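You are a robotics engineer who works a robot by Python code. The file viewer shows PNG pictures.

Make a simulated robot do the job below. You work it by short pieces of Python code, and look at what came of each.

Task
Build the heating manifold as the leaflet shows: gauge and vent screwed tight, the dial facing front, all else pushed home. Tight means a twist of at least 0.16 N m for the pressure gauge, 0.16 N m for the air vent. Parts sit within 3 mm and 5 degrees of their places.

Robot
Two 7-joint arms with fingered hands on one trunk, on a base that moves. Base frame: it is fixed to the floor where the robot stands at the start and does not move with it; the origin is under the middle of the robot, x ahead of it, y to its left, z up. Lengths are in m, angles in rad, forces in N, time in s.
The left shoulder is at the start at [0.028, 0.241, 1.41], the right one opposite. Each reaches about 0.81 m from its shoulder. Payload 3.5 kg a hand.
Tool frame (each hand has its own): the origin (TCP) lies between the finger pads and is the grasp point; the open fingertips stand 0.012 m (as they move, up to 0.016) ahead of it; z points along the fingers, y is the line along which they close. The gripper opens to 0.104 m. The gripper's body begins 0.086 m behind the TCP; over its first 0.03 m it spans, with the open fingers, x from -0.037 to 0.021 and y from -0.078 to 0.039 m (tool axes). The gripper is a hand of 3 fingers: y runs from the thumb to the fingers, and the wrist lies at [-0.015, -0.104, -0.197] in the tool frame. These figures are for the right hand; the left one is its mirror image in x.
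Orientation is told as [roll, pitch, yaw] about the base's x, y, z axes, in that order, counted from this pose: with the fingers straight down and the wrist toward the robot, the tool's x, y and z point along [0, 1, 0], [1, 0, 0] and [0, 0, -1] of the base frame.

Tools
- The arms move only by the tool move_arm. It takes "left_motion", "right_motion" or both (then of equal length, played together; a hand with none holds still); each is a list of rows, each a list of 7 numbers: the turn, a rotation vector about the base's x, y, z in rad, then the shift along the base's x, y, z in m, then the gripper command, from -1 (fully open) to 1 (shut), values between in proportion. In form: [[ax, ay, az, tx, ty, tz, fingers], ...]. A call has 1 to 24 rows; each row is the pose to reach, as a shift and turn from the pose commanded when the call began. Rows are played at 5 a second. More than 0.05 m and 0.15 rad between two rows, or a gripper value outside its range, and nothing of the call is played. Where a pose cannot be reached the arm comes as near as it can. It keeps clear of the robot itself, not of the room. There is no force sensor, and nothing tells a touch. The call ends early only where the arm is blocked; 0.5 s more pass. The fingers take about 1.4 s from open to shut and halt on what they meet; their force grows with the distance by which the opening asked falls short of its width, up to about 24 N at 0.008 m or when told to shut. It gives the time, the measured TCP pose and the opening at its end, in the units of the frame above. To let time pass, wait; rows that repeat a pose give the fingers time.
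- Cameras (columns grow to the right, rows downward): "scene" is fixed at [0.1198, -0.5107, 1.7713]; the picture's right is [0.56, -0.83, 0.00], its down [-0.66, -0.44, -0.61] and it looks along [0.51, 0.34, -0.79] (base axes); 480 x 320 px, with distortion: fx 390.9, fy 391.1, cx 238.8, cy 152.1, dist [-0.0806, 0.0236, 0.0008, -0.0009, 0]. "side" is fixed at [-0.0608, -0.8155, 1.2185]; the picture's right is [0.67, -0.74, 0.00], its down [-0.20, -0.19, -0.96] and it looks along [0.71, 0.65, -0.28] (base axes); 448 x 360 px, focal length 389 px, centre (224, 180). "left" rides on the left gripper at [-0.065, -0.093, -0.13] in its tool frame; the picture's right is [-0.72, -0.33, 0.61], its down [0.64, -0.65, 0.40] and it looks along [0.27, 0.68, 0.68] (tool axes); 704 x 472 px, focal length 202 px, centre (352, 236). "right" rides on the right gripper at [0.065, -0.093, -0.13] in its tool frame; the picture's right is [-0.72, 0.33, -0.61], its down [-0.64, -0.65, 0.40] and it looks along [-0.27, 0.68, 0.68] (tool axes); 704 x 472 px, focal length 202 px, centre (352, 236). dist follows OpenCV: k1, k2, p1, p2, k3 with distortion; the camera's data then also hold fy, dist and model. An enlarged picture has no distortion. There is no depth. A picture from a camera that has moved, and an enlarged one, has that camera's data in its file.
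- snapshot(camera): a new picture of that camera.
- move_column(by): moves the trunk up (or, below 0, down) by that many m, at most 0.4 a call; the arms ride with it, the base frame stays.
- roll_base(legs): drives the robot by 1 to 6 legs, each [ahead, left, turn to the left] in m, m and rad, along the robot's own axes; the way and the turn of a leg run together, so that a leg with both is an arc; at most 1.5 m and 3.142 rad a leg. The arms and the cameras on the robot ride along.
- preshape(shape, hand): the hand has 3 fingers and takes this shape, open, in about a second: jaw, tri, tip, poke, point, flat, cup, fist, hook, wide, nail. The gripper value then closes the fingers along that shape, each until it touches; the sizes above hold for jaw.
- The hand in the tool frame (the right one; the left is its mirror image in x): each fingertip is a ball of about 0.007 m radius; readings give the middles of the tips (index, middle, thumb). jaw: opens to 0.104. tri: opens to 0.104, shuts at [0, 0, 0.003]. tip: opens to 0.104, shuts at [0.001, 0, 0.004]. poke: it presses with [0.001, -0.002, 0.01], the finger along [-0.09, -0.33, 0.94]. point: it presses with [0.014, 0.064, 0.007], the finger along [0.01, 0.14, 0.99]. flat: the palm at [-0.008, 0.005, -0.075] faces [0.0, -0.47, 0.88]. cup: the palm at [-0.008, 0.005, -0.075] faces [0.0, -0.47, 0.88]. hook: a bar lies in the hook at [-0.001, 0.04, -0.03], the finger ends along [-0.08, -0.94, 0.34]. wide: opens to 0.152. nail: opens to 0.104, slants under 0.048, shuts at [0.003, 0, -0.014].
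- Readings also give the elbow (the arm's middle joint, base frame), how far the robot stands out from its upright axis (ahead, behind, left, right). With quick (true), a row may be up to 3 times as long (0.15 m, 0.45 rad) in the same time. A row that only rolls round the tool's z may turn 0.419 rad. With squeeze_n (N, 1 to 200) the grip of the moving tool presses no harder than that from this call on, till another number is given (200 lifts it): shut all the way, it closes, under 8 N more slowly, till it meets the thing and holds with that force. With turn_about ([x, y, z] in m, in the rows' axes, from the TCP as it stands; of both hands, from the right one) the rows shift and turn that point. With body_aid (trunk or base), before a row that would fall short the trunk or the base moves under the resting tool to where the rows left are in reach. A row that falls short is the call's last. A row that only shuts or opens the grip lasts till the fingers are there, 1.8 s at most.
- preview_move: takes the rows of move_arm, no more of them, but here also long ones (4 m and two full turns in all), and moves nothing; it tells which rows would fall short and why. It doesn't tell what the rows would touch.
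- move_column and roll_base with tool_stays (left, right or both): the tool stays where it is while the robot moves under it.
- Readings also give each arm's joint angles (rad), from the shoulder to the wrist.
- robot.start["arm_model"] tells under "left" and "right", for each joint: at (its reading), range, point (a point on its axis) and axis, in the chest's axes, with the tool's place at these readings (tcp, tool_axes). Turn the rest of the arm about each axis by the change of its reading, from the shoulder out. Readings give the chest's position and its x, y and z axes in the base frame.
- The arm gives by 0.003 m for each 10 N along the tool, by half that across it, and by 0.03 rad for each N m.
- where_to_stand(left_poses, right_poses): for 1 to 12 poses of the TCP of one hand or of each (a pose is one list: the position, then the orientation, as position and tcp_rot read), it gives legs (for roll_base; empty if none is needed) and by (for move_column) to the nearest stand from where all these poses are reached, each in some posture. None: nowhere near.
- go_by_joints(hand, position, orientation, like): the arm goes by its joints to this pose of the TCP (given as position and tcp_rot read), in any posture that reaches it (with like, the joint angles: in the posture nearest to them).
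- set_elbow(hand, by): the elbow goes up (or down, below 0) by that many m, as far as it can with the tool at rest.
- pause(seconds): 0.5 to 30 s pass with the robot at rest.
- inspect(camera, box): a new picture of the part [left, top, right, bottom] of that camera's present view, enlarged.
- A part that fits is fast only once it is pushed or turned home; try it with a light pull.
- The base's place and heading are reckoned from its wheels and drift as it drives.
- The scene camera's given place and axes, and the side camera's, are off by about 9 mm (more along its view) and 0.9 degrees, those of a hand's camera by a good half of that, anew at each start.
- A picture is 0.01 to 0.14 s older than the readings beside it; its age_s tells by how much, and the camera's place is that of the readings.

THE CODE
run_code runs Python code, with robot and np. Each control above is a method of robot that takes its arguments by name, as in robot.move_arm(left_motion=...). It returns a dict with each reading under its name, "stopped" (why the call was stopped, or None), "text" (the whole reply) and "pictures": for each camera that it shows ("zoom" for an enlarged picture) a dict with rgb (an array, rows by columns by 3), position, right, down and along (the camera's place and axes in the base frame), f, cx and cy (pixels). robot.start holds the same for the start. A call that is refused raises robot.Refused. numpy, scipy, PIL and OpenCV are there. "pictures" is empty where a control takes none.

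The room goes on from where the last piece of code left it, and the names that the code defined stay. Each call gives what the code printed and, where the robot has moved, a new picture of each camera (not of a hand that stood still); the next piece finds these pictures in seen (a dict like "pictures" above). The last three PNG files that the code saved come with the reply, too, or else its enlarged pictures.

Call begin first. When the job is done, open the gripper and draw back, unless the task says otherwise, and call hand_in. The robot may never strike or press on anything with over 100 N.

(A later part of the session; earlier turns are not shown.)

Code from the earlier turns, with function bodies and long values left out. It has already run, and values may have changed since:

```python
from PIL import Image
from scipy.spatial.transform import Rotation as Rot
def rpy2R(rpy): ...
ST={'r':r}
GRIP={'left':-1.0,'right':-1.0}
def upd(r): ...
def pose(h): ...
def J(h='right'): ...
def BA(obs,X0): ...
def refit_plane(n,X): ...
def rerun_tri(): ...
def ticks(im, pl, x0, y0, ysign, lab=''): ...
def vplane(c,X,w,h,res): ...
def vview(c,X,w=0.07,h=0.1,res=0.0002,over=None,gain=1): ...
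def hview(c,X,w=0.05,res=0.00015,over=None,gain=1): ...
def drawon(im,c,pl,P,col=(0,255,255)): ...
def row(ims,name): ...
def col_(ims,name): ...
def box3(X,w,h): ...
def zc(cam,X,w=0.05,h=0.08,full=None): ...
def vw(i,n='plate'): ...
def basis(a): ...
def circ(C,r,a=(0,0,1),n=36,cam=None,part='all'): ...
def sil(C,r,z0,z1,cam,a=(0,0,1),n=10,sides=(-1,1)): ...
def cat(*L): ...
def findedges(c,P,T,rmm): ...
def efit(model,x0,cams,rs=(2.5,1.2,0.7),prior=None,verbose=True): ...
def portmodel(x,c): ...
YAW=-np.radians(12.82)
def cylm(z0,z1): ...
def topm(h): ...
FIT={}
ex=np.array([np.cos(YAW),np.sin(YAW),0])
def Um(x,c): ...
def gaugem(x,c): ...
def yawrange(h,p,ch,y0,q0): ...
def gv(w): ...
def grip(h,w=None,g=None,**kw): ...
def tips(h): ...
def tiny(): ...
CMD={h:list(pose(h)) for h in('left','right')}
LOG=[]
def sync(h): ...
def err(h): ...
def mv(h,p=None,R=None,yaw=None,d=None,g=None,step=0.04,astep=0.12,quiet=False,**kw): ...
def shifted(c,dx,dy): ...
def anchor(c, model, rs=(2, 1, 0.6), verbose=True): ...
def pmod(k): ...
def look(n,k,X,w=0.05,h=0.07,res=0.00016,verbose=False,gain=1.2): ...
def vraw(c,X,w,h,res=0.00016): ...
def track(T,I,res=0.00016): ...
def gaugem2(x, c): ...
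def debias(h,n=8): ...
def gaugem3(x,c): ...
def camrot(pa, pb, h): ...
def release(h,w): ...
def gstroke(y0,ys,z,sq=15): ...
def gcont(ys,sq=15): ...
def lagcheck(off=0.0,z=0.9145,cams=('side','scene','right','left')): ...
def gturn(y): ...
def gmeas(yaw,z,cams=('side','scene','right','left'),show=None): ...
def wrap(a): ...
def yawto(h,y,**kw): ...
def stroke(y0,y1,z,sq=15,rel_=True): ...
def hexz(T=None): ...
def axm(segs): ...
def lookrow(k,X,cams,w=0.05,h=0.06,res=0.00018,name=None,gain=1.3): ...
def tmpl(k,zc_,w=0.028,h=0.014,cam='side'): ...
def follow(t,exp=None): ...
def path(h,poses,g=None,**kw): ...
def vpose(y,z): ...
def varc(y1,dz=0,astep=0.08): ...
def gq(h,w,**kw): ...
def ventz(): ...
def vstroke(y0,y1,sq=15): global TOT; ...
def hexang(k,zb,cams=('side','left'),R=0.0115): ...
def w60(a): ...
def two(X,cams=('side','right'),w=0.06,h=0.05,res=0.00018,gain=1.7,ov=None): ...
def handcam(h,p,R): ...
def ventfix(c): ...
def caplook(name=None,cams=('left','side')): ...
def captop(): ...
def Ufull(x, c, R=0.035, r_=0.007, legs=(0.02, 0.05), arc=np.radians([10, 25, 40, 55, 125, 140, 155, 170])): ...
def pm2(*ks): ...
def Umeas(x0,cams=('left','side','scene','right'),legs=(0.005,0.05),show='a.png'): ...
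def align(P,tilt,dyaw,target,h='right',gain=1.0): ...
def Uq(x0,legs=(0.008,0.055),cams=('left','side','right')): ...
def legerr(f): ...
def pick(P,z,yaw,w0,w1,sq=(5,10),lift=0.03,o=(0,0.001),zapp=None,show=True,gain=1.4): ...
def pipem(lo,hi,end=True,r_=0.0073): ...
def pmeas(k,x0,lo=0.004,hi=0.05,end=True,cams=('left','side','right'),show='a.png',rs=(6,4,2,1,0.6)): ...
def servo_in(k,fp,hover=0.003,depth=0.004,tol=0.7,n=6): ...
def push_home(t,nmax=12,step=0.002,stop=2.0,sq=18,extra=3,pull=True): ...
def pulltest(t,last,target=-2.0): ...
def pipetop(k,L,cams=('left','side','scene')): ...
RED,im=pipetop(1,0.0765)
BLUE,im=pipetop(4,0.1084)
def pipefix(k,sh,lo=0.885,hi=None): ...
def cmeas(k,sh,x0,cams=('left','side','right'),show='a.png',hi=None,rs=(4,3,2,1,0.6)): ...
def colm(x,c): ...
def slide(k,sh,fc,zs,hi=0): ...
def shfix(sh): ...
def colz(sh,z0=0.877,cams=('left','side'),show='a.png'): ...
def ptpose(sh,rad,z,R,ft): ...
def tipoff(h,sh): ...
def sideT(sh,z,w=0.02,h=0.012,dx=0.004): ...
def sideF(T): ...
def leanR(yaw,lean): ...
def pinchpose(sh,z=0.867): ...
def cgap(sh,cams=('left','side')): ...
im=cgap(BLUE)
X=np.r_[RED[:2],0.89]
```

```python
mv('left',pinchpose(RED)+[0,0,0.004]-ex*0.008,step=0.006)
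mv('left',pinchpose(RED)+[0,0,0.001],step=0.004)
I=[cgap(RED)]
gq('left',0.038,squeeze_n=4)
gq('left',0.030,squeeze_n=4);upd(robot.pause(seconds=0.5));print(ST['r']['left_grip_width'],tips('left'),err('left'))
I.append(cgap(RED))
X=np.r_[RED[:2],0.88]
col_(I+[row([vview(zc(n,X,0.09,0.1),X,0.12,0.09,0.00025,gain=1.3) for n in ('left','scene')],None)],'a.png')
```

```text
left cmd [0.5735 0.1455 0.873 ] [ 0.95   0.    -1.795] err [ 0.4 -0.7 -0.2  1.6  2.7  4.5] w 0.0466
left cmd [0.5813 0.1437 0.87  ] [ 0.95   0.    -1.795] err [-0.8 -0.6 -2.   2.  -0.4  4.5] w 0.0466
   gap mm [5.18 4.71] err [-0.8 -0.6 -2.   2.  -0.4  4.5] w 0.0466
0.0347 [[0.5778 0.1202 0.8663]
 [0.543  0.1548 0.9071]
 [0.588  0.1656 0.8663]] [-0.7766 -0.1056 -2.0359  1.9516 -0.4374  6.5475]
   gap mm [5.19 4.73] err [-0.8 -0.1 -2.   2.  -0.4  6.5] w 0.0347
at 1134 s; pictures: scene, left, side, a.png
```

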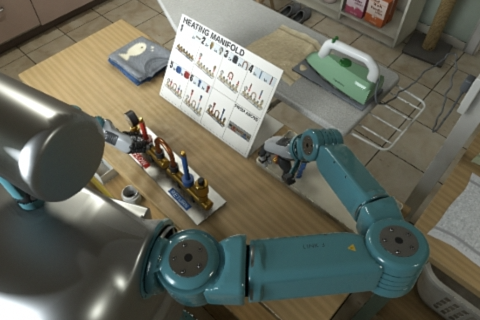

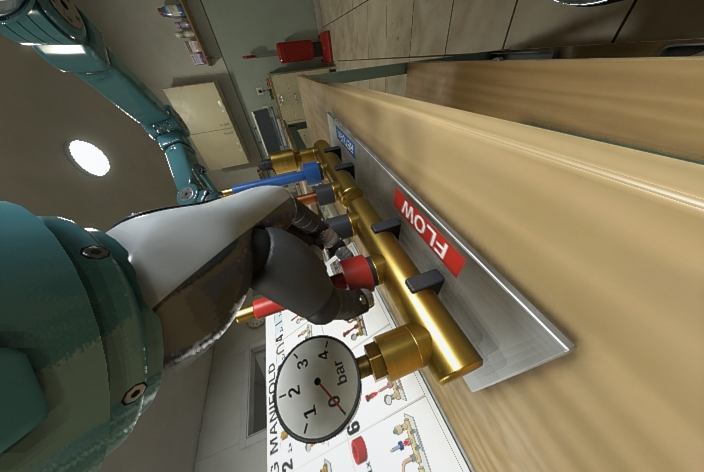

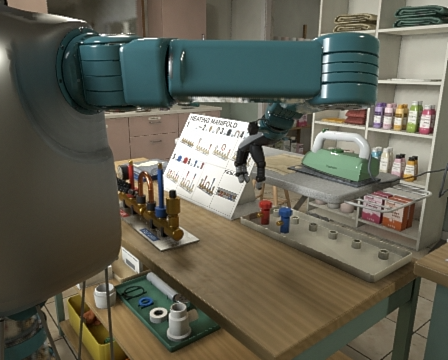

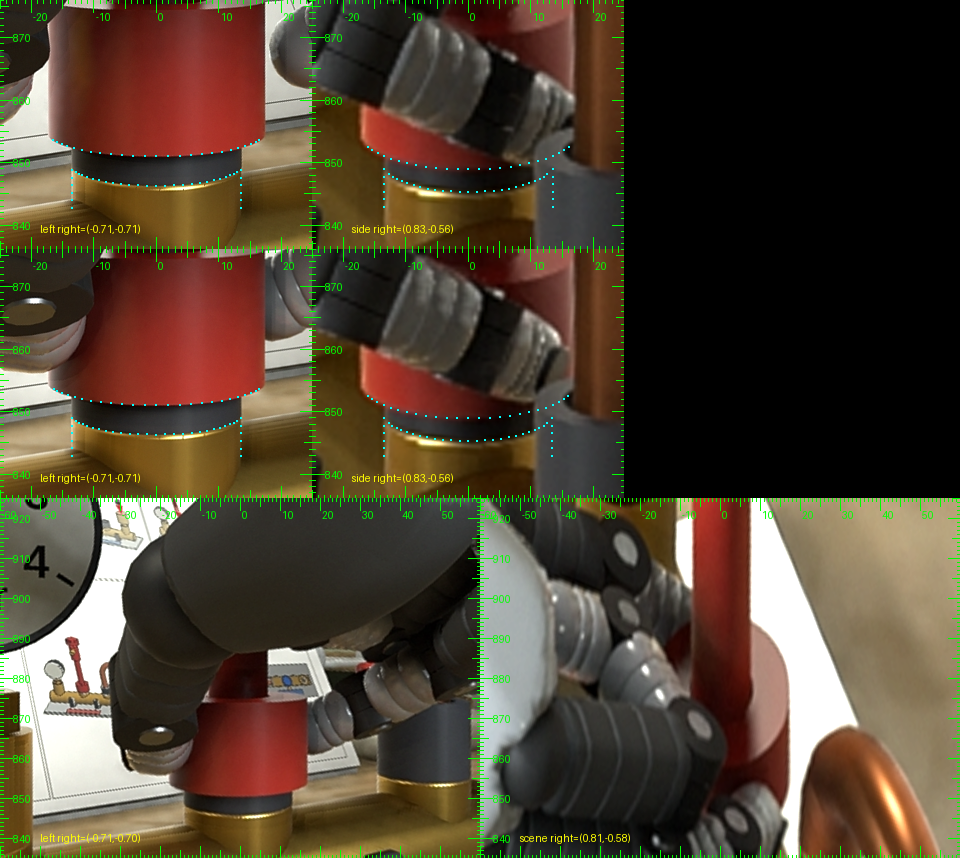

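```python
grip('left',g=1.0,squeeze_n=8);grip('left',g=1.0,squeeze_n=15)
cgap(RED)
for i in range(6):
    mv('left',d=[0,0,-0.0012],step=0.0006,quiet=True);im=cgap(RED)
    if err('left')[2]>2.5: break
I=[im];print(tips('left'))
for i in range(7):
    ez=err('left')[2];d=min(0.002,max(0.0008,(ez+2.0)/1000*0.6))
    mv('left',d=[0,0,d],step=0.001,quiet=True);im=cgap(RED)
    if err('left')[2]<-1.9: break
I.append(im);col_(I,'a.png');print(tips('left'),CMD['left'][0])
```

```text
left grip 0.03 [[0.0, 0.0212, 0.0045], [0.0093, -0.0029, -0.0587], [0.0005, -0.0216, 0.0027]] [0.5803, 0.1436, 0.8682] [0.95, 0.002, -1.788] [] None
left grip 0.0302 [[-0.0004, 0.0211, 0.0036], [0.0093, -0.0034, -0.0594], [0.0005, -0.0216, 0.0027]] [0.5805, 0.1436, 0.8679] [0.95, 0.002, -1.788] [] None
   gap mm [5.18 4.72] err [-0.8 -0.1 -2.1  2.  -0.4  6.5] w 0.0302
   gap mm [5.21 4.75] err [ 0.4  0.2 -0.6  3.9 -0.9  6.5] w 0.0302
   gap mm [5.21 4.75] err [ 0.4  0.2  0.3  2.7 -1.6  7.5] w 0.0302
   gap mm [5.23 4.73] err [ 0.3  0.2  1.3  0.  -0.   8.5] w 0.0302
   gap mm [5.22 4.69] err [ 0.2 -0.7  2.3 -0.7 -2.9  8.5] w 0.0302
   gap mm [5.21 4.69] err [ 0.2 -0.7  3.2 -0.7 -2.9  8.5] w 0.0302
[[0.5801 0.1223 0.8664]
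 [0.5402 0.1555 0.9092]
 [0.5879 0.1638 0.8674]]
   gap mm [5.17 4.7 ] err [ 0.3 -0.6  1.5 -0.2 -1.   9.5] w 0.0302
   gap mm [5.19 4.76] err [ 0.3 -0.7 -0.  -0.2 -1.   6.5] w 0.0301
   gap mm [5.2  4.71] err [-0.2  0.2 -0.9 -0.2 -1.   6.5] w 0.0301
   gap mm [5.21 4.72] err [-0.2  0.2 -1.3  0.4  2.   6.5] w 0.0302
   gap mm [5.22 4.73] err [-0.1  0.1 -2.   0.4  2.   6.5] w 0.0302
[[0.5792 0.1231 0.8673]
 [0.5401 0.1563 0.911 ]
 [0.5891 0.165  0.8672]] [0.5813 0.1437 0.8708]
at 1141 s; pictures: scene, left, side, a.png
```

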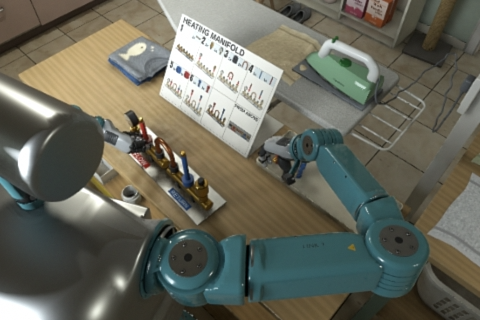

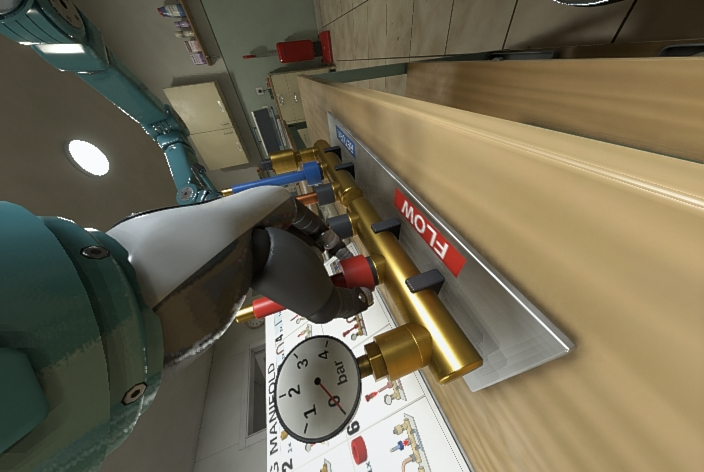

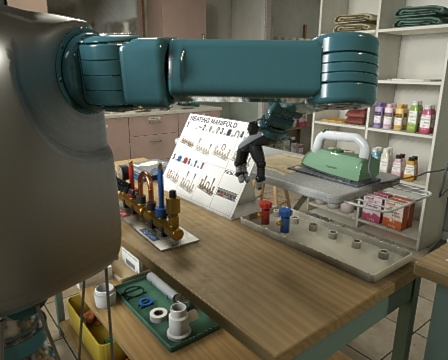

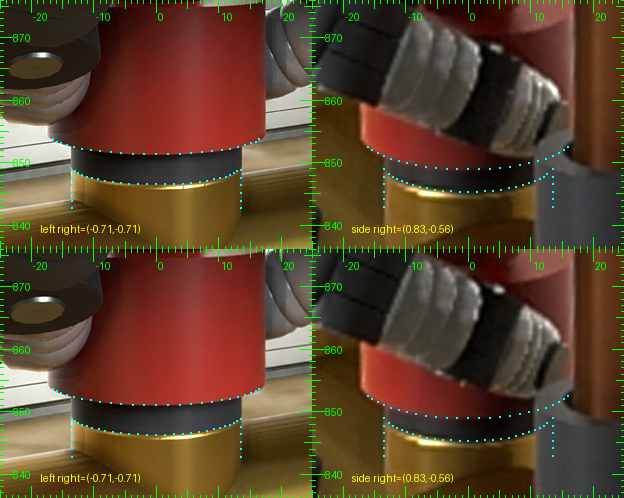

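```python
mv('left',d=[0,0,-0.0035],step=0.001);cgap(RED)
gq('left',0.040,squeeze_n=6);gq('left',0.047,squeeze_n=6);print(ST['r']['left_grip_width'])
mv('left',pinchpose(RED)+[0,0,0.004]-ex*0.008,step=0.004)
mv('left',pinchpose(RED)+[0,0,0.016]-ex*0.045,step=0.01)
im=cgap(RED)
mv('left',[0.50,0.20,0.94],step=0.025)
gq('left',0.012)
mv('left',[0.48,0.27,0.97],rpy2R([0.3,0,-1.4]),step=0.025)
mv('left',[0.46,0.31,0.97],rpy2R([-0.2,-0.12,-0.9]),step=0.025)
row([im],'a.png')
```

```text
left cmd [0.5813 0.1437 0.8673] [ 0.95   0.    -1.795] err [-0.1  0.3  0.7 -1.2 -0.8  6.5] w 0.0302
   gap mm [5.2  4.73] err [-0.1  0.3  0.7 -1.2 -0.8  6.5] w 0.0302
0.0465
left cmd [0.5735 0.1455 0.873 ] [ 0.95   0.    -1.795] err [ 1.2 -1.7 -0.3 -1.2 -0.8  8.5] w 0.047
left cmd [0.5374 0.1537 0.885 ] [ 0.95   0.    -1.795] err [ 2.  -1.  -0.3  0.8 -1.2  8.5] w 0.047
   gap mm [5.15 4.73] err [ 2.  -1.  -0.3  0.8 -1.2  8.5] w 0.047
left cmd [0.5  0.2  0.94] [ 0.95   0.    -1.795] err [-0.3 -3.3 -1.5  1.4  1.7  6.5] w 0.047
left cmd [0.48 0.27 0.97] [ 0.3  0.  -1.4] err [-0.2 -1.3  1.6  5.1 -0.1  6. ] w 0.01
left cmd [0.46 0.31 0.97] [-0.2  -0.12 -0.9 ] err [ 0.2 -0.2 -0.1  0.8  0.6  4. ] w 0.01
at 1153 s; pictures: scene, left, side, a.png
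```

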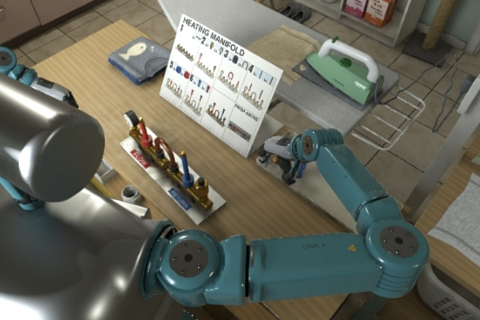

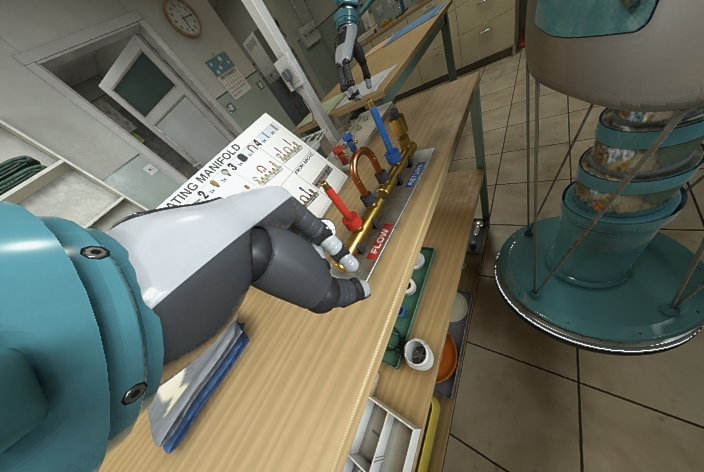

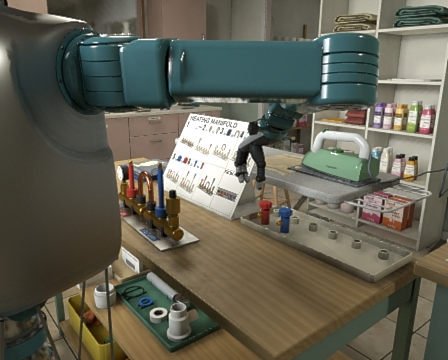

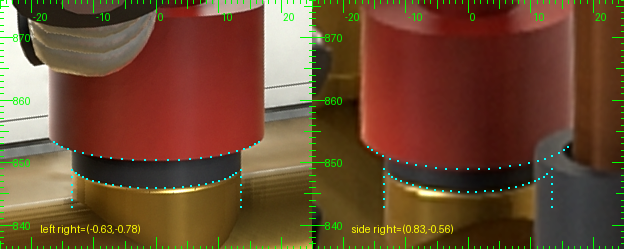

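```python
z=robot.inspect(camera='scene',box=[185,85,265,160])['pictures']['zoom']
Image.fromarray(z['rgb']).save('b.png');print(z['rgb'].shape)
print(FIT['redvalve'],FIT['bluevalve'])
I=[]
for k in ('redvalve','bluevalve'):
    X=np.r_[FIT[k][:2],0.84]
    I.append(row([vview(zc(n,X,0.08,0.09),X,0.09,0.09,0.0002,gain=1.5) for n in ('side','right','left')],None))
col_(I,'a.png')
```

```text
(320, 480, 3)
[ 0.7809 -0.2134  0.0119] [ 0.7692 -0.2874  0.0122]
at 1153 s; pictures: b.png, a.png
```

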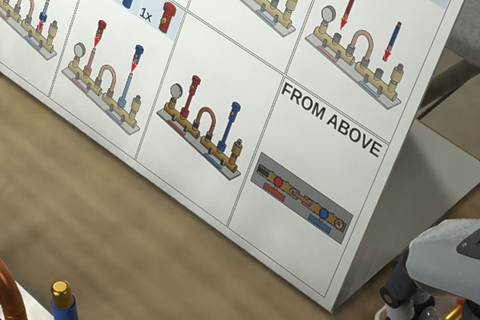

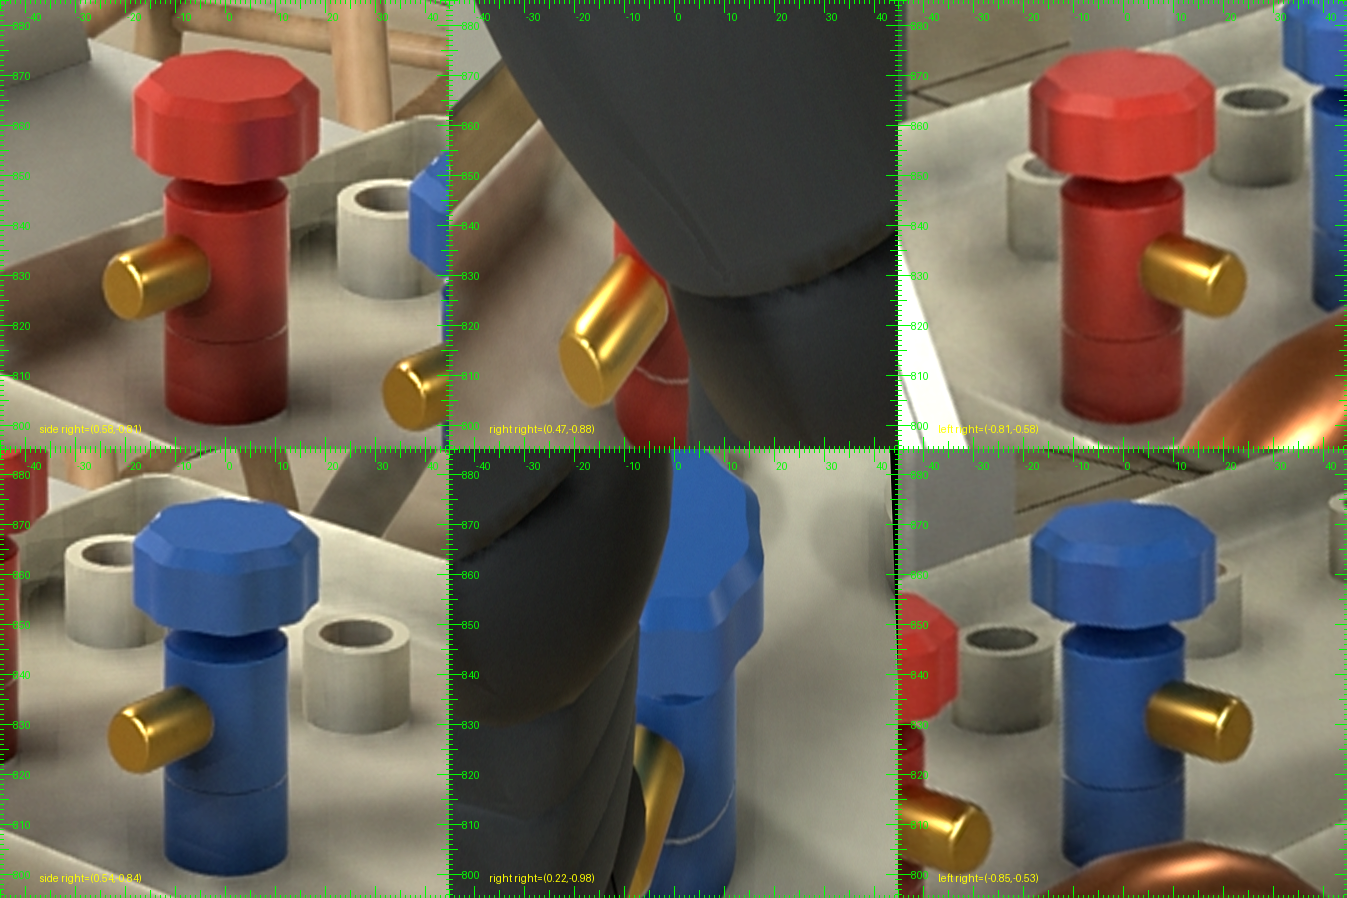

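```python
z1=robot.inspect(camera='scene',box=[225,118,247,143])['pictures']['zoom']
z2=robot.inspect(camera='scene',box=[207,100,229,130])['pictures']['zoom']
z3=robot.inspect(camera='side',box=[188,168,238,205])['pictures']['zoom']
row([z1['rgb'],z2['rgb'],z3['rgb']],'b.png')
# valve model: x = bottom centre xyz, tilt x, tilt y, yaw (outlet along -ex(yaw))
VP=dict(rb=0.0122,zo=0.030,ro=0.006,lo=0.031,zl=0.016,zt=0.043)
def vR(x): return Rot.from_rotvec([x[3],x[4],0]).as_matrix()@Rot.from_rotvec([0,0,x[5]]).as_matrix()
def valvem(x,c,P=VP,parts='bolt'):
    R=vR(x);a=R[:,2];o=-R[:,0];B=np.array(x[:3]);L=[]
    if 'b' in parts: L+=[sil(B,P['rb'],0.002,0.022,c,a,n=10),sil(B,P['rb'],0.036,0.041,c,a,n=3),circ(B,P['rb'],a,cam=c,part='near',n=24)]
    if 'l' in parts: L+=[circ(B+a*P['zl'],P['rb'],a,cam=c,part='near',n=16)]
    if 'o' in parts: L+=[sil(B+a*P['zo'],P['ro'],0.015,P['lo']-0.002,c,o,n=10),circ(B+a*P['zo']+o*P['lo'],P['ro']-0.001,o,n=24)]
    return cat(*L)
I=[]
for k in ('redvalve','bluevalve'):
    X=np.r_[FIT[k][:2],0.83];cs=[zc(n,X,0.08,0.08) for n in ('side','left')]
    def m(y,c):
        P=dict(VP,zo=y[4],lo=y[5],ro=y[6],rb=y[7]);return valvem([y[0],y[1],y[2],0,0,y[3]],c,P,'bo')
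    f=efit(m,[*FIT[k][:2],0.805,-0.16,0.03,0.031,0.006,0.0122],cs,prior=[.003,.003,.003,.2,.003,.003,.001,.001],rs=(2.5,1.5,0.8,0.6))
    I.append(row([vview(c,X,0.08,0.07,0.00016,gain=1.5,over=m(f,c)[0]) for c in cs],None))
col_(I,'a.png')
```

```text
Traceback (most recent call last):
  File "code133", line 4, in <module>
    row([z1['rgb'],z2['rgb'],z3['rgb']],'b.png')
    ~~~^^^^^^^^^^^^^^^^^^^^^^^^^^^^^^^^^^^^^^^^^
  File "code25", line 42, in row
    M=Image.new('RGB',(sum(i.width for i in ims),max(i.height for i in ims)));x=0
                       ~~~^^^^^^^^^^^^^^^^^^^^^^
  File "code25", line 42, in <genexpr>
    M=Image.new('RGB',(sum(i.width for i in ims),max(i.height for i in ims)));x=0
                           ^^^^^^^
AttributeError: 'numpy.ndarray' object has no attribute 'width'
at 1153 s; pictures: 2654_zoom.png, 2655_zoom.png, 2656_zoom.png
```

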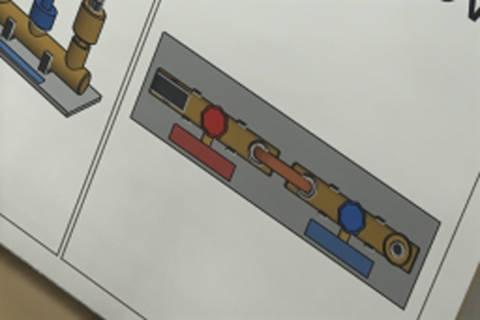

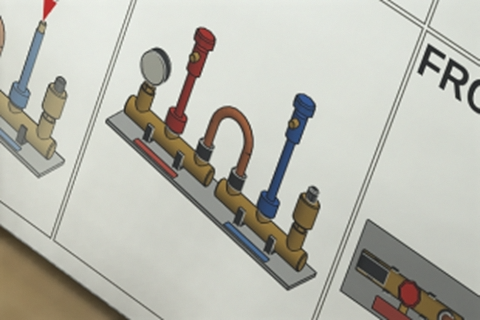

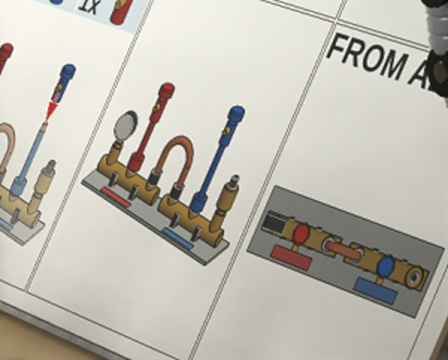

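```python
VP=dict(rb=0.0122,zo=0.030,ro=0.006,lo=0.031,zl=0.016,zt=0.043)
def vR(x): return Rot.from_rotvec([x[3],x[4],0]).as_matrix()@Rot.from_rotvec([0,0,x[5]]).as_matrix()
def valvem(x,c,P=None,parts='bo'):
    P=P or VP
    R=vR(x);a=R[:,2];o=-R[:,0];B=np.array(x[:3]);L=[]
    if 'b' in parts: L+=[sil(B,P['rb'],0.002,0.020,c,a,n=10),sil(B,P['rb'],0.036,0.041,c,a,n=3),circ(B,P['rb'],a,cam=c,part='near',n=24)]
    if 'l' in parts: L+=[circ(B+a*P['zl'],P['rb'],a,cam=c,part='near',n=16)]
    if 'o' in parts: L+=[sil(B+a*P['zo'],P['ro'],0.015,P['lo']-0.002,c,o,n=10),circ(B+a*P['zo']+o*P['lo'],P['ro']-0.001,o,n=24)]
    return cat(*L)
I=[];VF={}
for k in ('redvalve','bluevalve'):
    X=np.r_[FIT[k][:2],0.83];cs=[zc(n,X,0.08,0.08) for n in ('side','left')]
    def m(y,c):
        P=dict(VP,zo=y[4],lo=y[5],ro=y[6],rb=y[7]);return valvem([y[0],y[1],y[2],0,0,y[3]],c,P,'bo')
    f=efit(m,[*FIT[k][:2],0.805,-0.16,0.03,0.031,0.006,0.0122],cs,prior=[.003,.003,.003,.2,.003,.003,.001,.001],rs=(2.5,1.5,0.8,0.6));VF[k]=f
    I.append(row([vview(c,X,0.08,0.07,0.00016,gain=1.5,over=m(f,c)[0]) for c in cs],None))
col_(I,'a.png')
```

```text
fit [ 0.7812 -0.2134  0.805  -0.1522  0.03    0.0292  0.0064  0.0121] n 161 / 164 med mm 0.12 inl 0.87
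fit [ 0.7692 -0.2876  0.8049 -0.158   0.0301  0.0288  0.0063  0.0122] n 160 / 164 med mm 0.09 inl 0.84
at 1153 s; pictures: a.png
```

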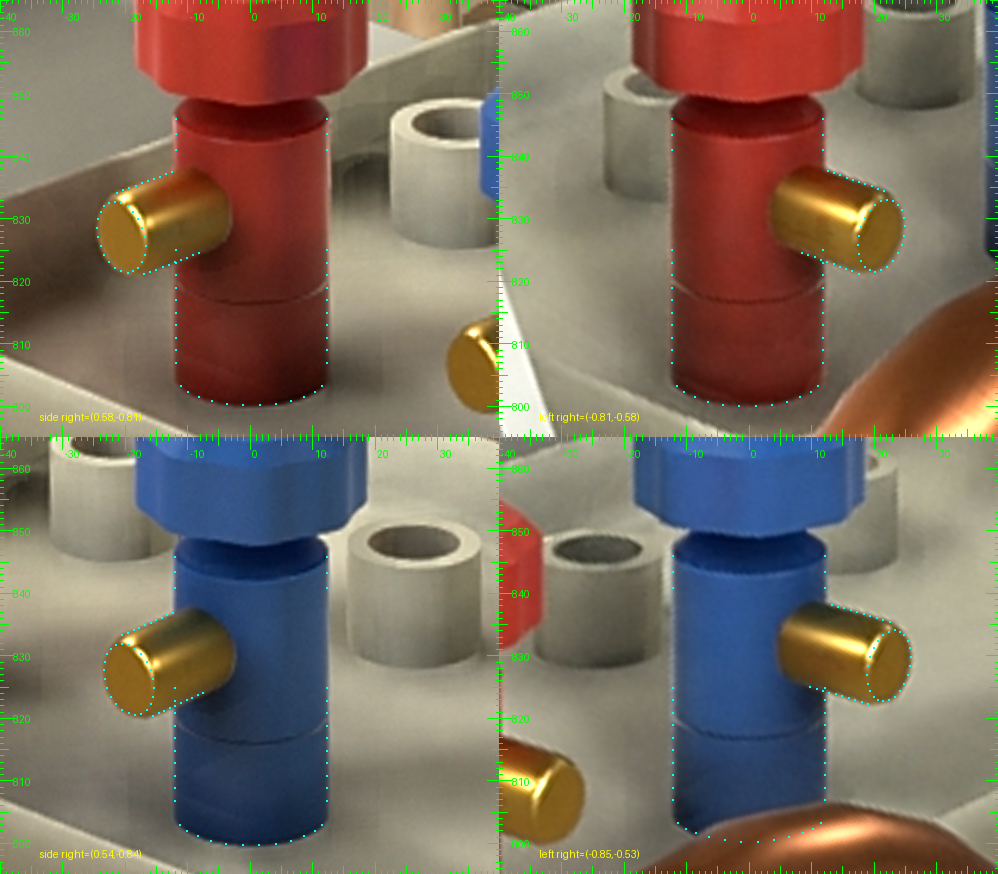

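```python
VP.update(lo=0.029,ro=0.00635)
seenp=set()
for l in LOG:
    if l[0]=='right' and np.linalg.norm(l[1][:2]-RED[:2])<0.02:
        k=(round(l[1][2],2),round(l[2][2],1))
        if k not in seenp: seenp.add(k);print(k,end=' ')
print()
def prev(h,poses):
    p0,R0=CMD[h];rows=[]
    for p,y in poses:
        R=rpy2R([0,0,y]) if np.isscalar(y) else y
        rows.append([*Rot.from_matrix(R@R0.T).as_rotvec(),*(np.array(p)-p0),GRIP[h]])
    r=robot.preview_move(**{h+'_motion':rows});print(r['text'][:600])
for y in (0.2,0.4,0.7):
    prev('right',[([0.72,-0.23,0.97],y),([0.781,-0.213,0.92],y),([0.781,-0.213,0.862],y),([0.781,-0.213,0.93],y),([0.70,-0.2,1.05],y),([0.68,-0.1,1.06],y-0.07),([0.62,0.11,1.06],y-0.07),([*RED[:2],1.05],y-0.07),([*RED[:2],1.0],y-0.07)])
print(J('right'))
```

```text
(np.float64(1.03), np.float64(0.1)) (np.float64(0.96), np.float64(0.1)) (np.float64(0.95), np.float64(0.1)) (np.float64(0.94), np.float64(0.1)) (np.float64(0.93), np.float64(0.1)) (np.float64(0.92), np.float64(0.1)) (np.float64(1.02), np.float64(0.1)) (np.float64(0.99), np.float64(0.1)) (np.float64(0.97), np.float64(0.1)) (np.float64(0.91), np.float64(0.1)) (np.float64(0.9), np.float64(0.1)) (np.float64(1.01), np.float64(0.1)) 
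every row is in reach
right fingertips at the last pose, as now bent (base frame): [[0.613, 0.155, 0.996], [0.615, 0.138, 0.996], [0.554, 0.139, 0.997]]
every row is in reach
right fingertips at the last pose, as now bent (base frame): [[0.61, 0.161, 0.996], [0.616, 0.144, 0.996], [0.555, 0.133, 0.997]]
every row is in reach
right fingertips at the last pose, as now bent (base frame): [[0.604, 0.167, 0.996], [0.614, 0.154, 0.996], [0.559, 0.125, 0.997]]
[1.77, 1.33, -1.852, 1.955, 1.785, -0.77, -0.452] [0.4381, -0.5748, 1.22] [0.1636, -0.1088, 1.2226]
None
at 1153 s; pictures: scene, side
```

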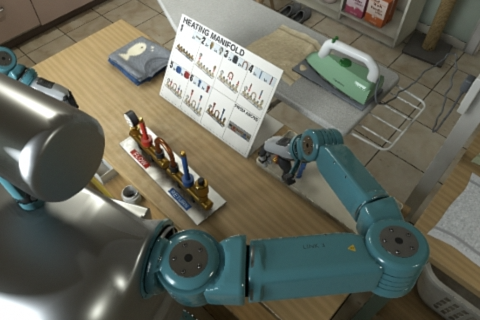

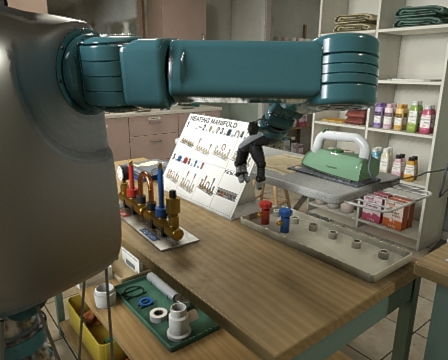

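```python
mv('right',[0.70,-0.25,0.97],yaw=0.3,g=gv(0.052),step=0.03)
PV=VF['redvalve'][:2]
R_=rpy2R([0,0,0.3]);T_=np.r_[PV,0]-R_@np.array([0,0.001,0])
mv('right',T_+[0,0,0.93],step=0.02)
mv('right',T_+[0,0,0.89],step=0.012)
print(tips('right'))
X=np.r_[PV,0.865]
row([vview(zc(n,X,0.09,0.1),X,0.11,0.1,0.00025,gain=1.5) for n in ('side','right','left')],'a.png')
```

```text
right cmd [ 0.7  -0.25  0.97] [0.  0.  0.3] err [-0.2  1.5  1.   2.6  1.8  2. ] w 0.0508
right cmd [ 0.7802 -0.2137  0.93  ] [0.  0.  0.3] err [ 0.4  1.2 -2.2  4.2  3.4  2. ] w 0.0508
right cmd [ 0.7802 -0.2137  0.89  ] [0.  0.  0.3] err [-1.5  0.1 -1.2  2.6  1.8  2. ] w 0.0508
[[ 0.808  -0.196   0.8846]
 [ 0.8125 -0.2121  0.884 ]
 [ 0.7467 -0.2243  0.8863]]
at 1157 s; pictures: scene, right, side, a.png
```

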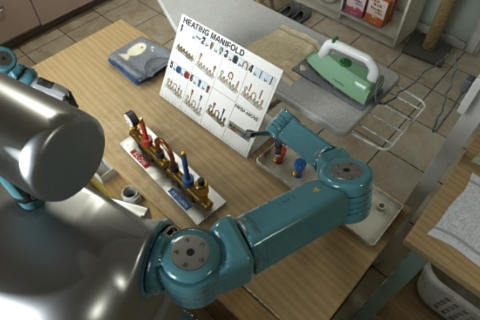

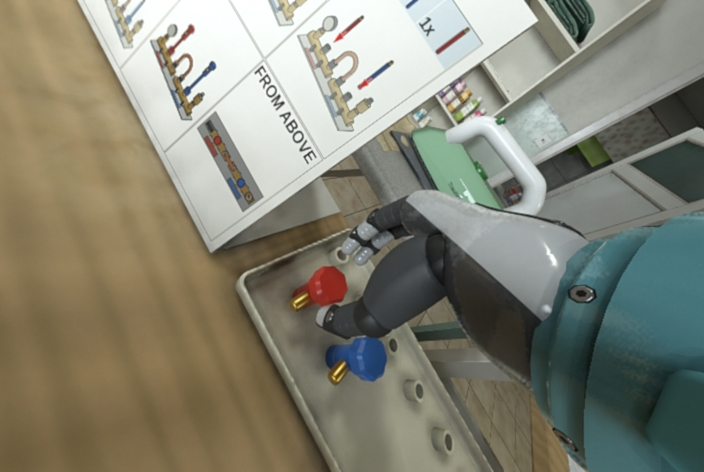

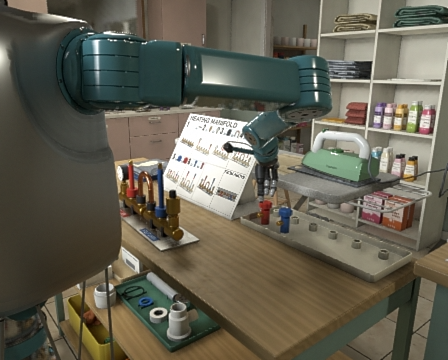

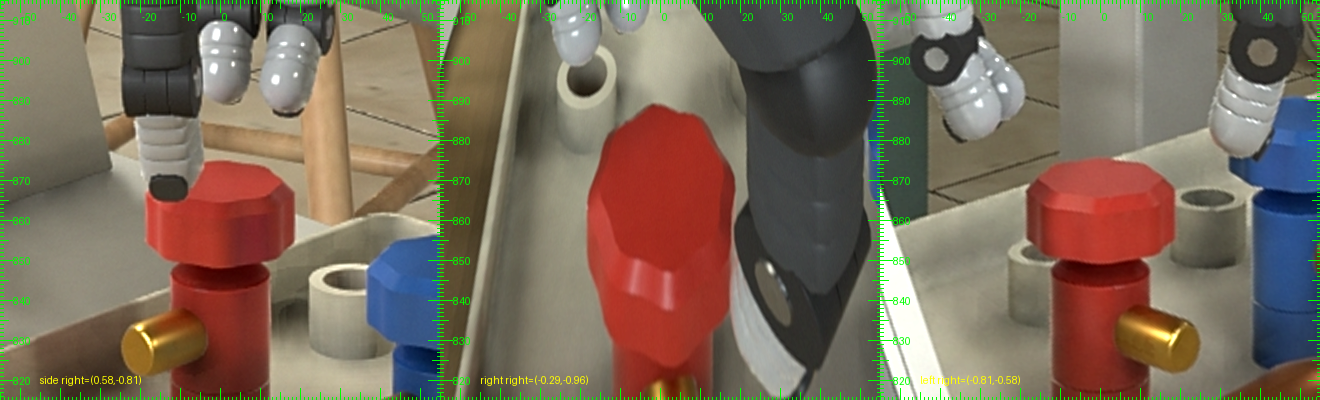

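```python
print(ST['r']['right_fingertips'])
pick(PV,0.8635,0.3,0.052,0.040,sq=(5,12),lift=0.03,o=(0,0.0002),zapp=0.885)
```

```text
[[0.0081, 0.0332, 0.0042], [-0.0086, 0.0327, 0.0047], [-0.0007, -0.0337, 0.0025]]
right cmd [ 0.7808 -0.2133  0.8642] [0.  0.  0.3] err [ 0.3 -0.1 -1.7  4.5  2.4  2. ] w 0.0508
right grip 0.0321 [[0.0089, 0.0234, 0.0037], [-0.0086, 0.0223, 0.0044], [0.0004, -0.0235, 0.0032]] [0.7805, -0.2136, 0.863] [0.003, 0.001, 0.302] [] None
right grip 0.0294 [[0.0083, 0.0223, 0.0038], [-0.0088, 0.0211, 0.0045], [0.0015, -0.0229, 0.003]] [0.7804, -0.2135, 0.863] [0.003, 0.001, 0.302] [] None
right cmd [ 0.7808 -0.2133  0.8942] [0.  0.  0.3] err [-0.8 -0.1 -1.1  2.6  1.8  2. ] w 0.03
[[0.008, 0.0219, 0.0028], [-0.0088, 0.0211, 0.0045], [-0.0003, -0.0228, 0.003]]
at 1166 s; pictures: scene, right, side, a.png
```

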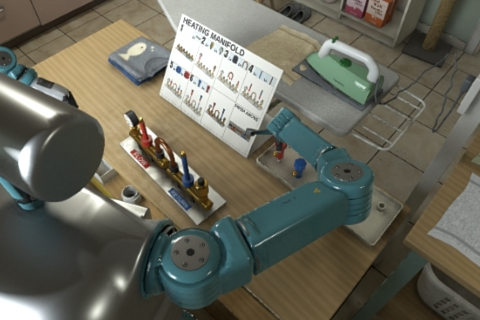

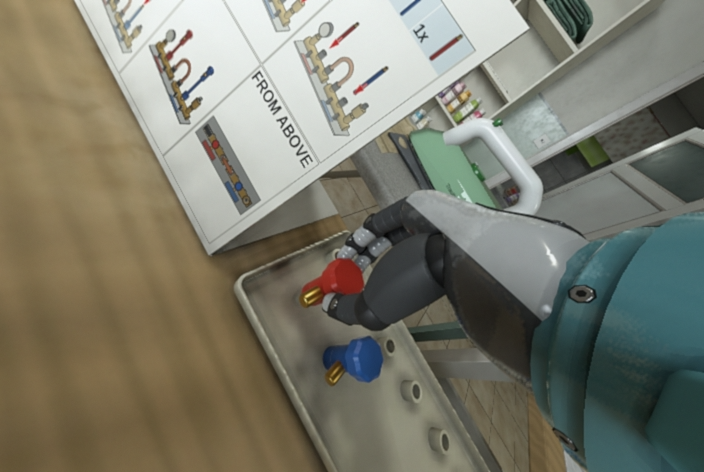

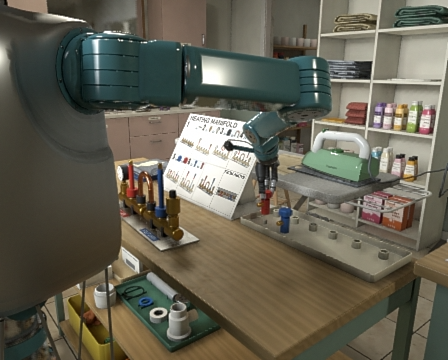

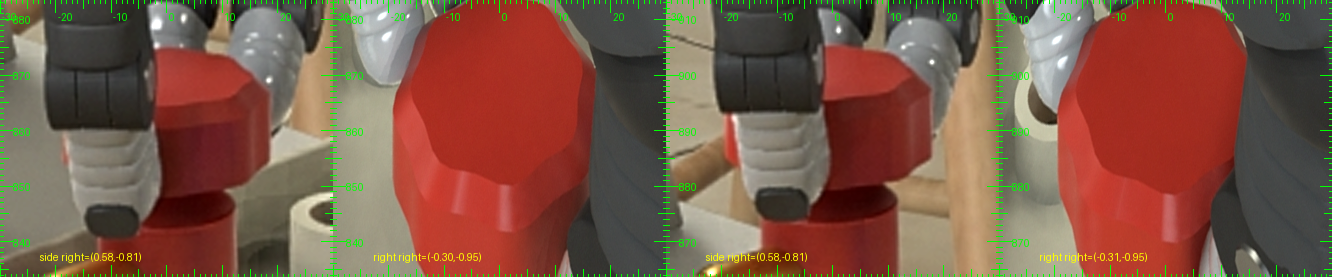

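```python
def vmeas(x0,cams=('side','left','right'),anch=None,show='a.png',prior=[.003,.003,.003,.06,.06,.15],rs=(2.5,1.5,0.8,0.6),box=(0.08,0.10),zc0=0.02,verbose=True):
    X=np.array(x0[:3])+[0,0,zc0];cs=[]
    for n in cams:
        c=zc(n,X,*box)
        if anch is not None: c=anchor(c,anch,verbose=False)
        cs.append(c)
    m=lambda x,c: valvem(x,c,None,'bo')
    f=efit(m,x0,cs,prior=prior,rs=rs,verbose=verbose)
    return f,row([vview(c,X,0.08,0.09,0.0002,gain=1.5,over=m(f,c)[0] if anch is None else np.vstack([m(f,c)[0],anch(c)[0]])) for c in cs],show)
f,_=vmeas([*PV,0.835,0,0,-0.155],cams=('side','left'))
p,R=pose('right');print('in tool',R.T@(f[:3]-p))
```

```text
fit [ 0.7806 -0.2136  0.8362 -0.0042 -0.0113 -0.1996] n 161 / 164 med mm 0.13 inl 0.76
in tool [-0.0006  0.0005  0.0569]
at 1166 s; pictures: a.png
```

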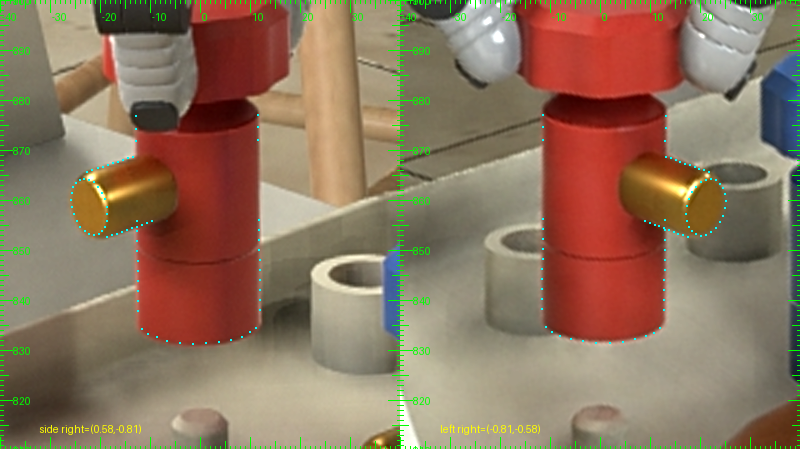

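```python
VT=R.T@(f[:3]-p)
mv('right',[0.775,-0.215,0.95],step=0.012,quiet=True)
mv('right',[0.72,-0.19,1.05],step=0.02,quiet=True)
mv('right',[0.68,-0.1,1.065],yaw=0.276,step=0.02,quiet=True)
mv('right',[0.62,0.11,1.06],step=0.02,quiet=True)
Rc=CMD['right'][1]
mv('right',np.r_[RED[:2],0.99]-Rc@VT,step=0.012)
mv('right',np.r_[RED[:2],0.977]-Rc@VT,step=0.006)
print(ST['r']['right_fingertips'],RED)
X=np.r_[RED[:2],0.985]
row([vview(zc(n,X,0.08,0.13),X,0.08,0.12,0.00022,gain=1.4) for n in ('side','left','right','scene')],'a.png')
```

```text
right cmd [0.5834 0.1435 1.0469] [0.    0.    0.276] err [ 1.   1.5 -1.1  3.4 -1.1 -3. ] w 0.0288
right cmd [0.5834 0.1435 1.0339] [0.    0.    0.276] err [ 0.8  0.9 -0.3  1.5 -1.7 -5. ] w 0.0288
[[0.0079, 0.0211, 0.0034], [-0.0088, 0.0211, 0.0045], [-0.0001, -0.0231, 0.0033]] [ 0.5841  0.1431  0.9515 -0.0052  0.0005]
at 1176 s; pictures: scene, right, side, a.png
```

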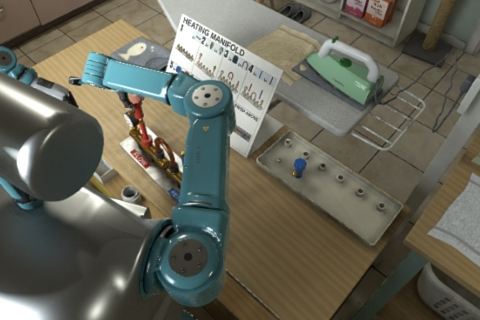

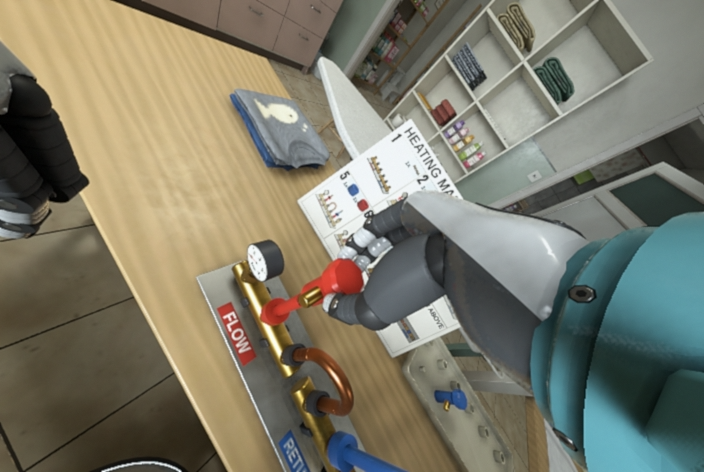

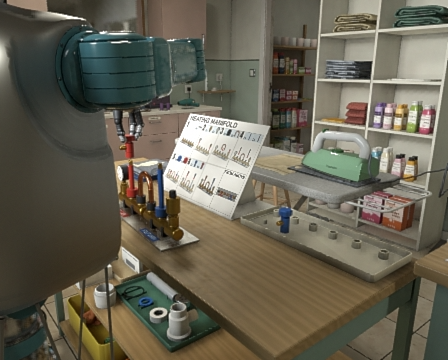

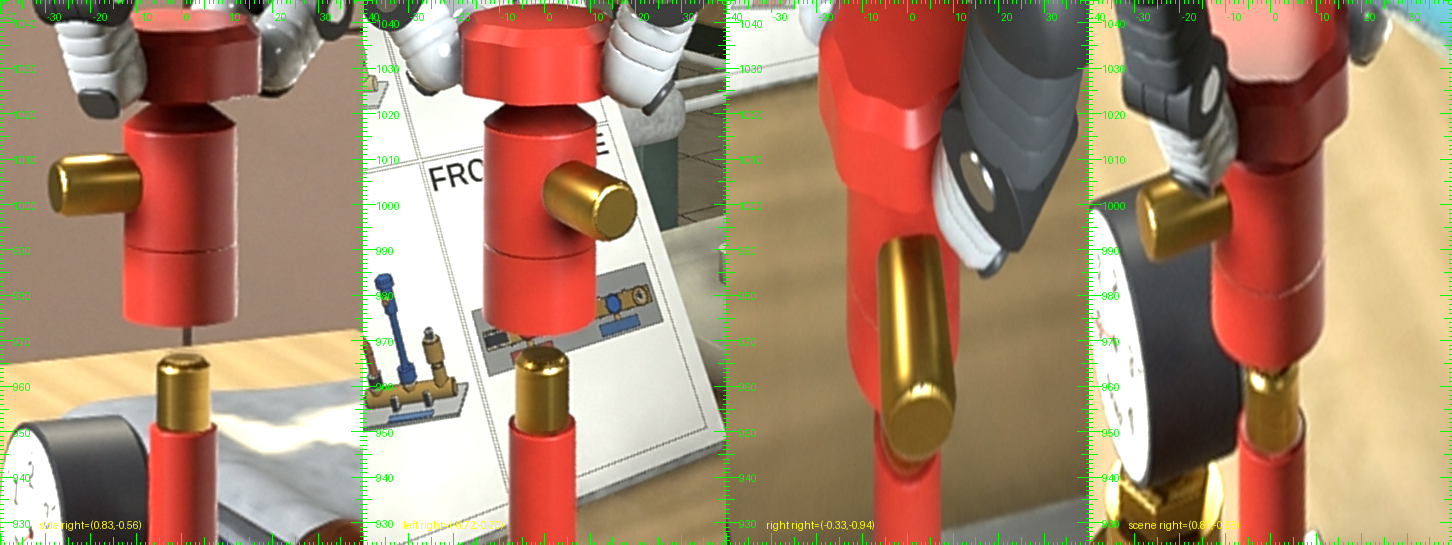

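```python
def pfix(sh,zlo=None):
    B=np.r_[sh[:2],0];z0=sh[2]-0.03 if zlo is None else zlo
    return lambda c: cat(sil(B,0.0073,z0,sh[2]-0.004,c,n=14),circ(sh[:3],0.0072,cam=c,part='near',n=24))
def vlook(sh,cams=('side','left'),x0=None,show='a.png',anch=None):
    p,R=pose('right');x0=np.r_[p+R@VT,0,0,YAW] if x0 is None else x0
    f,im=vmeas(x0,cams,anch=anch or pfix(sh),show=show,box=(0.08,0.13),zc0=0.0,verbose=False)
    print('valve off mm',((f[:2]-sh[:2])*1000).round(2),'bottom above shoulder %.1f'%((f[2]-sh[2])*1000),'tilt',f[3:5].round(3),'dyaw %.3f'%(f[5]-YAW),'| err',err('right').round(1))
    return f,im
f,im=vlook(RED,show=None)
f2,im2=vlook(RED,cams=('side','left','scene'),show=None)
row([im2],'a.png')
```

```text
valve off mm [-0.06  1.06] bottom above shoulder 24.1 tilt [0.009 0.001] dyaw -0.006 | err [ 0.8  0.9 -0.3  1.5 -1.7 -5. ]
valve off mm [-0.22  1.18] bottom above shoulder 24.0 tilt [0.008 0.002] dyaw 0.002 | err [ 0.8  0.9 -0.3  1.5 -1.7 -5. ]
at 1176 s; pictures: a.png
```

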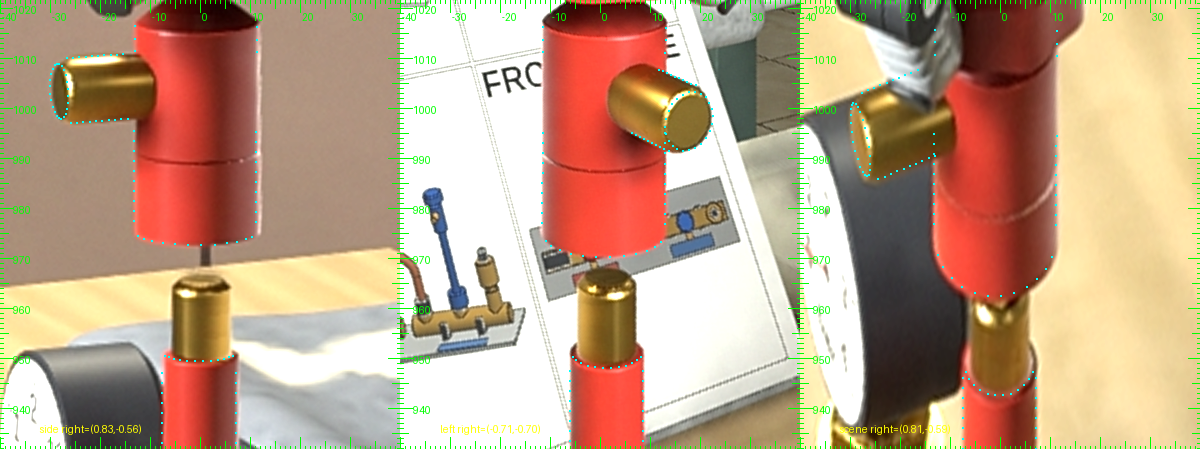

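```python
fm=(f+f2)/2
align(fm[:3],fm[3:5],fm[5]-YAW,np.r_[RED[:2],RED[2]+0.0175])
f,im=vlook(RED,show=None,x0=np.r_[RED[:2],RED[2]+0.0175,0,0,YAW])
row([im],'a.png')
```

```text
right cmd [0.5834 0.1429 1.0273] [-0.009  0.001  0.278] err [-0.3  0.6 -1.1 -0.5  0.9 -2.3] w 0.0288
valve off mm [-0.85 -0.34] bottom above shoulder 17.6 tilt [-0.01   0.002] dyaw -0.006 | err [-0.3  0.6 -1.1 -0.5  0.9 -2.3]
at 1177 s; pictures: scene, right, side, a.png
```

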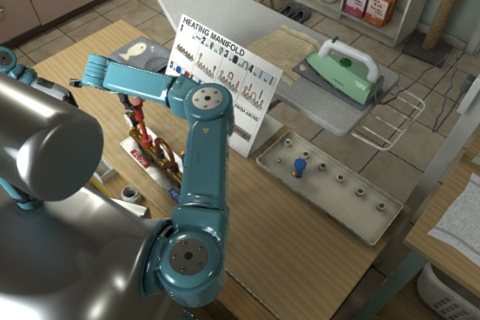

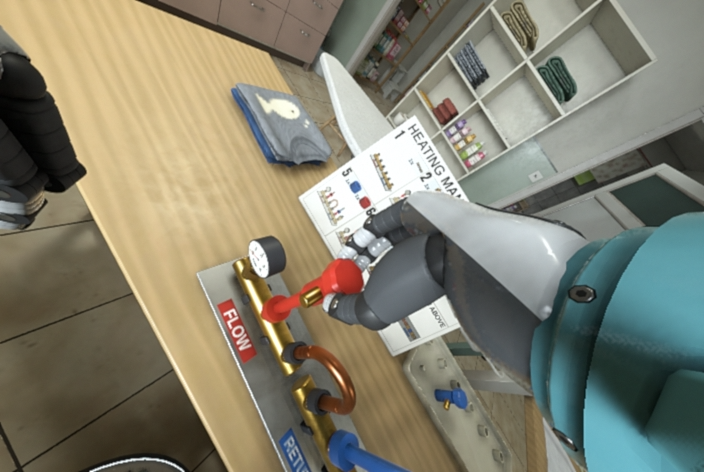

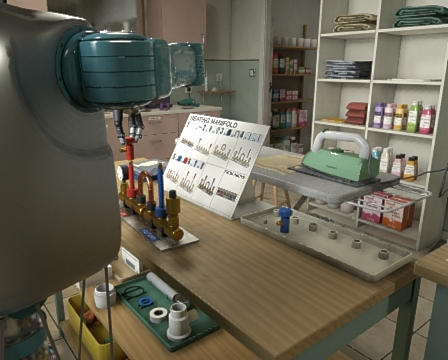

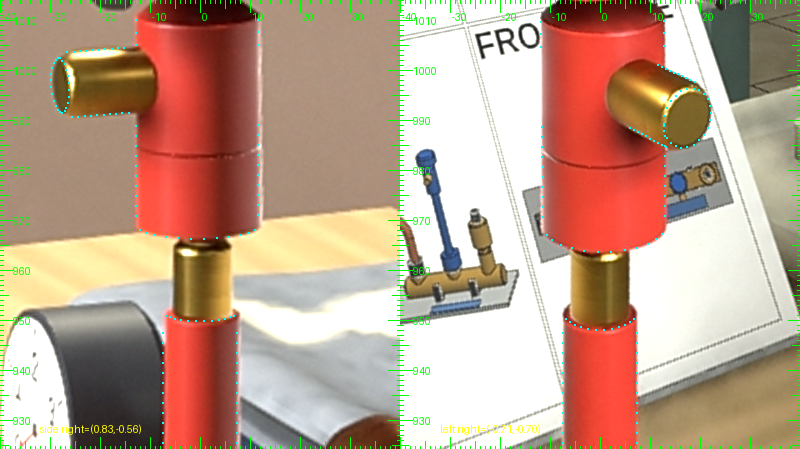

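```python
mv('right',d=[0.0006,0.0003,-0.001],step=0.001,quiet=True)
f,im=vlook(RED,show=None,x0=np.r_[RED[:2],RED[2]+0.0165,0,0,YAW])
I=[im]
if np.linalg.norm(f[:2]-RED[:2])<0.0007:
    for i in range(4):
        z0=f[2];mv('right',d=[0,0,-0.002],step=0.001,quiet=True)
        f,im=vlook(RED,show=None,x0=np.r_[RED[:2],z0-0.0015,0,0,YAW])
        if z0-f[2]<0.0008: print('held up');break
    I.append(im)
col_(I,'a.png')
```

```text
valve off mm [-0.9  -0.41] bottom above shoulder 17.5 tilt [-0.009  0.003] dyaw -0.004 | err [-0.9  0.3 -0.2 -0.5  0.9 -2.3]
at 1178 s; pictures: scene, side, a.png
```

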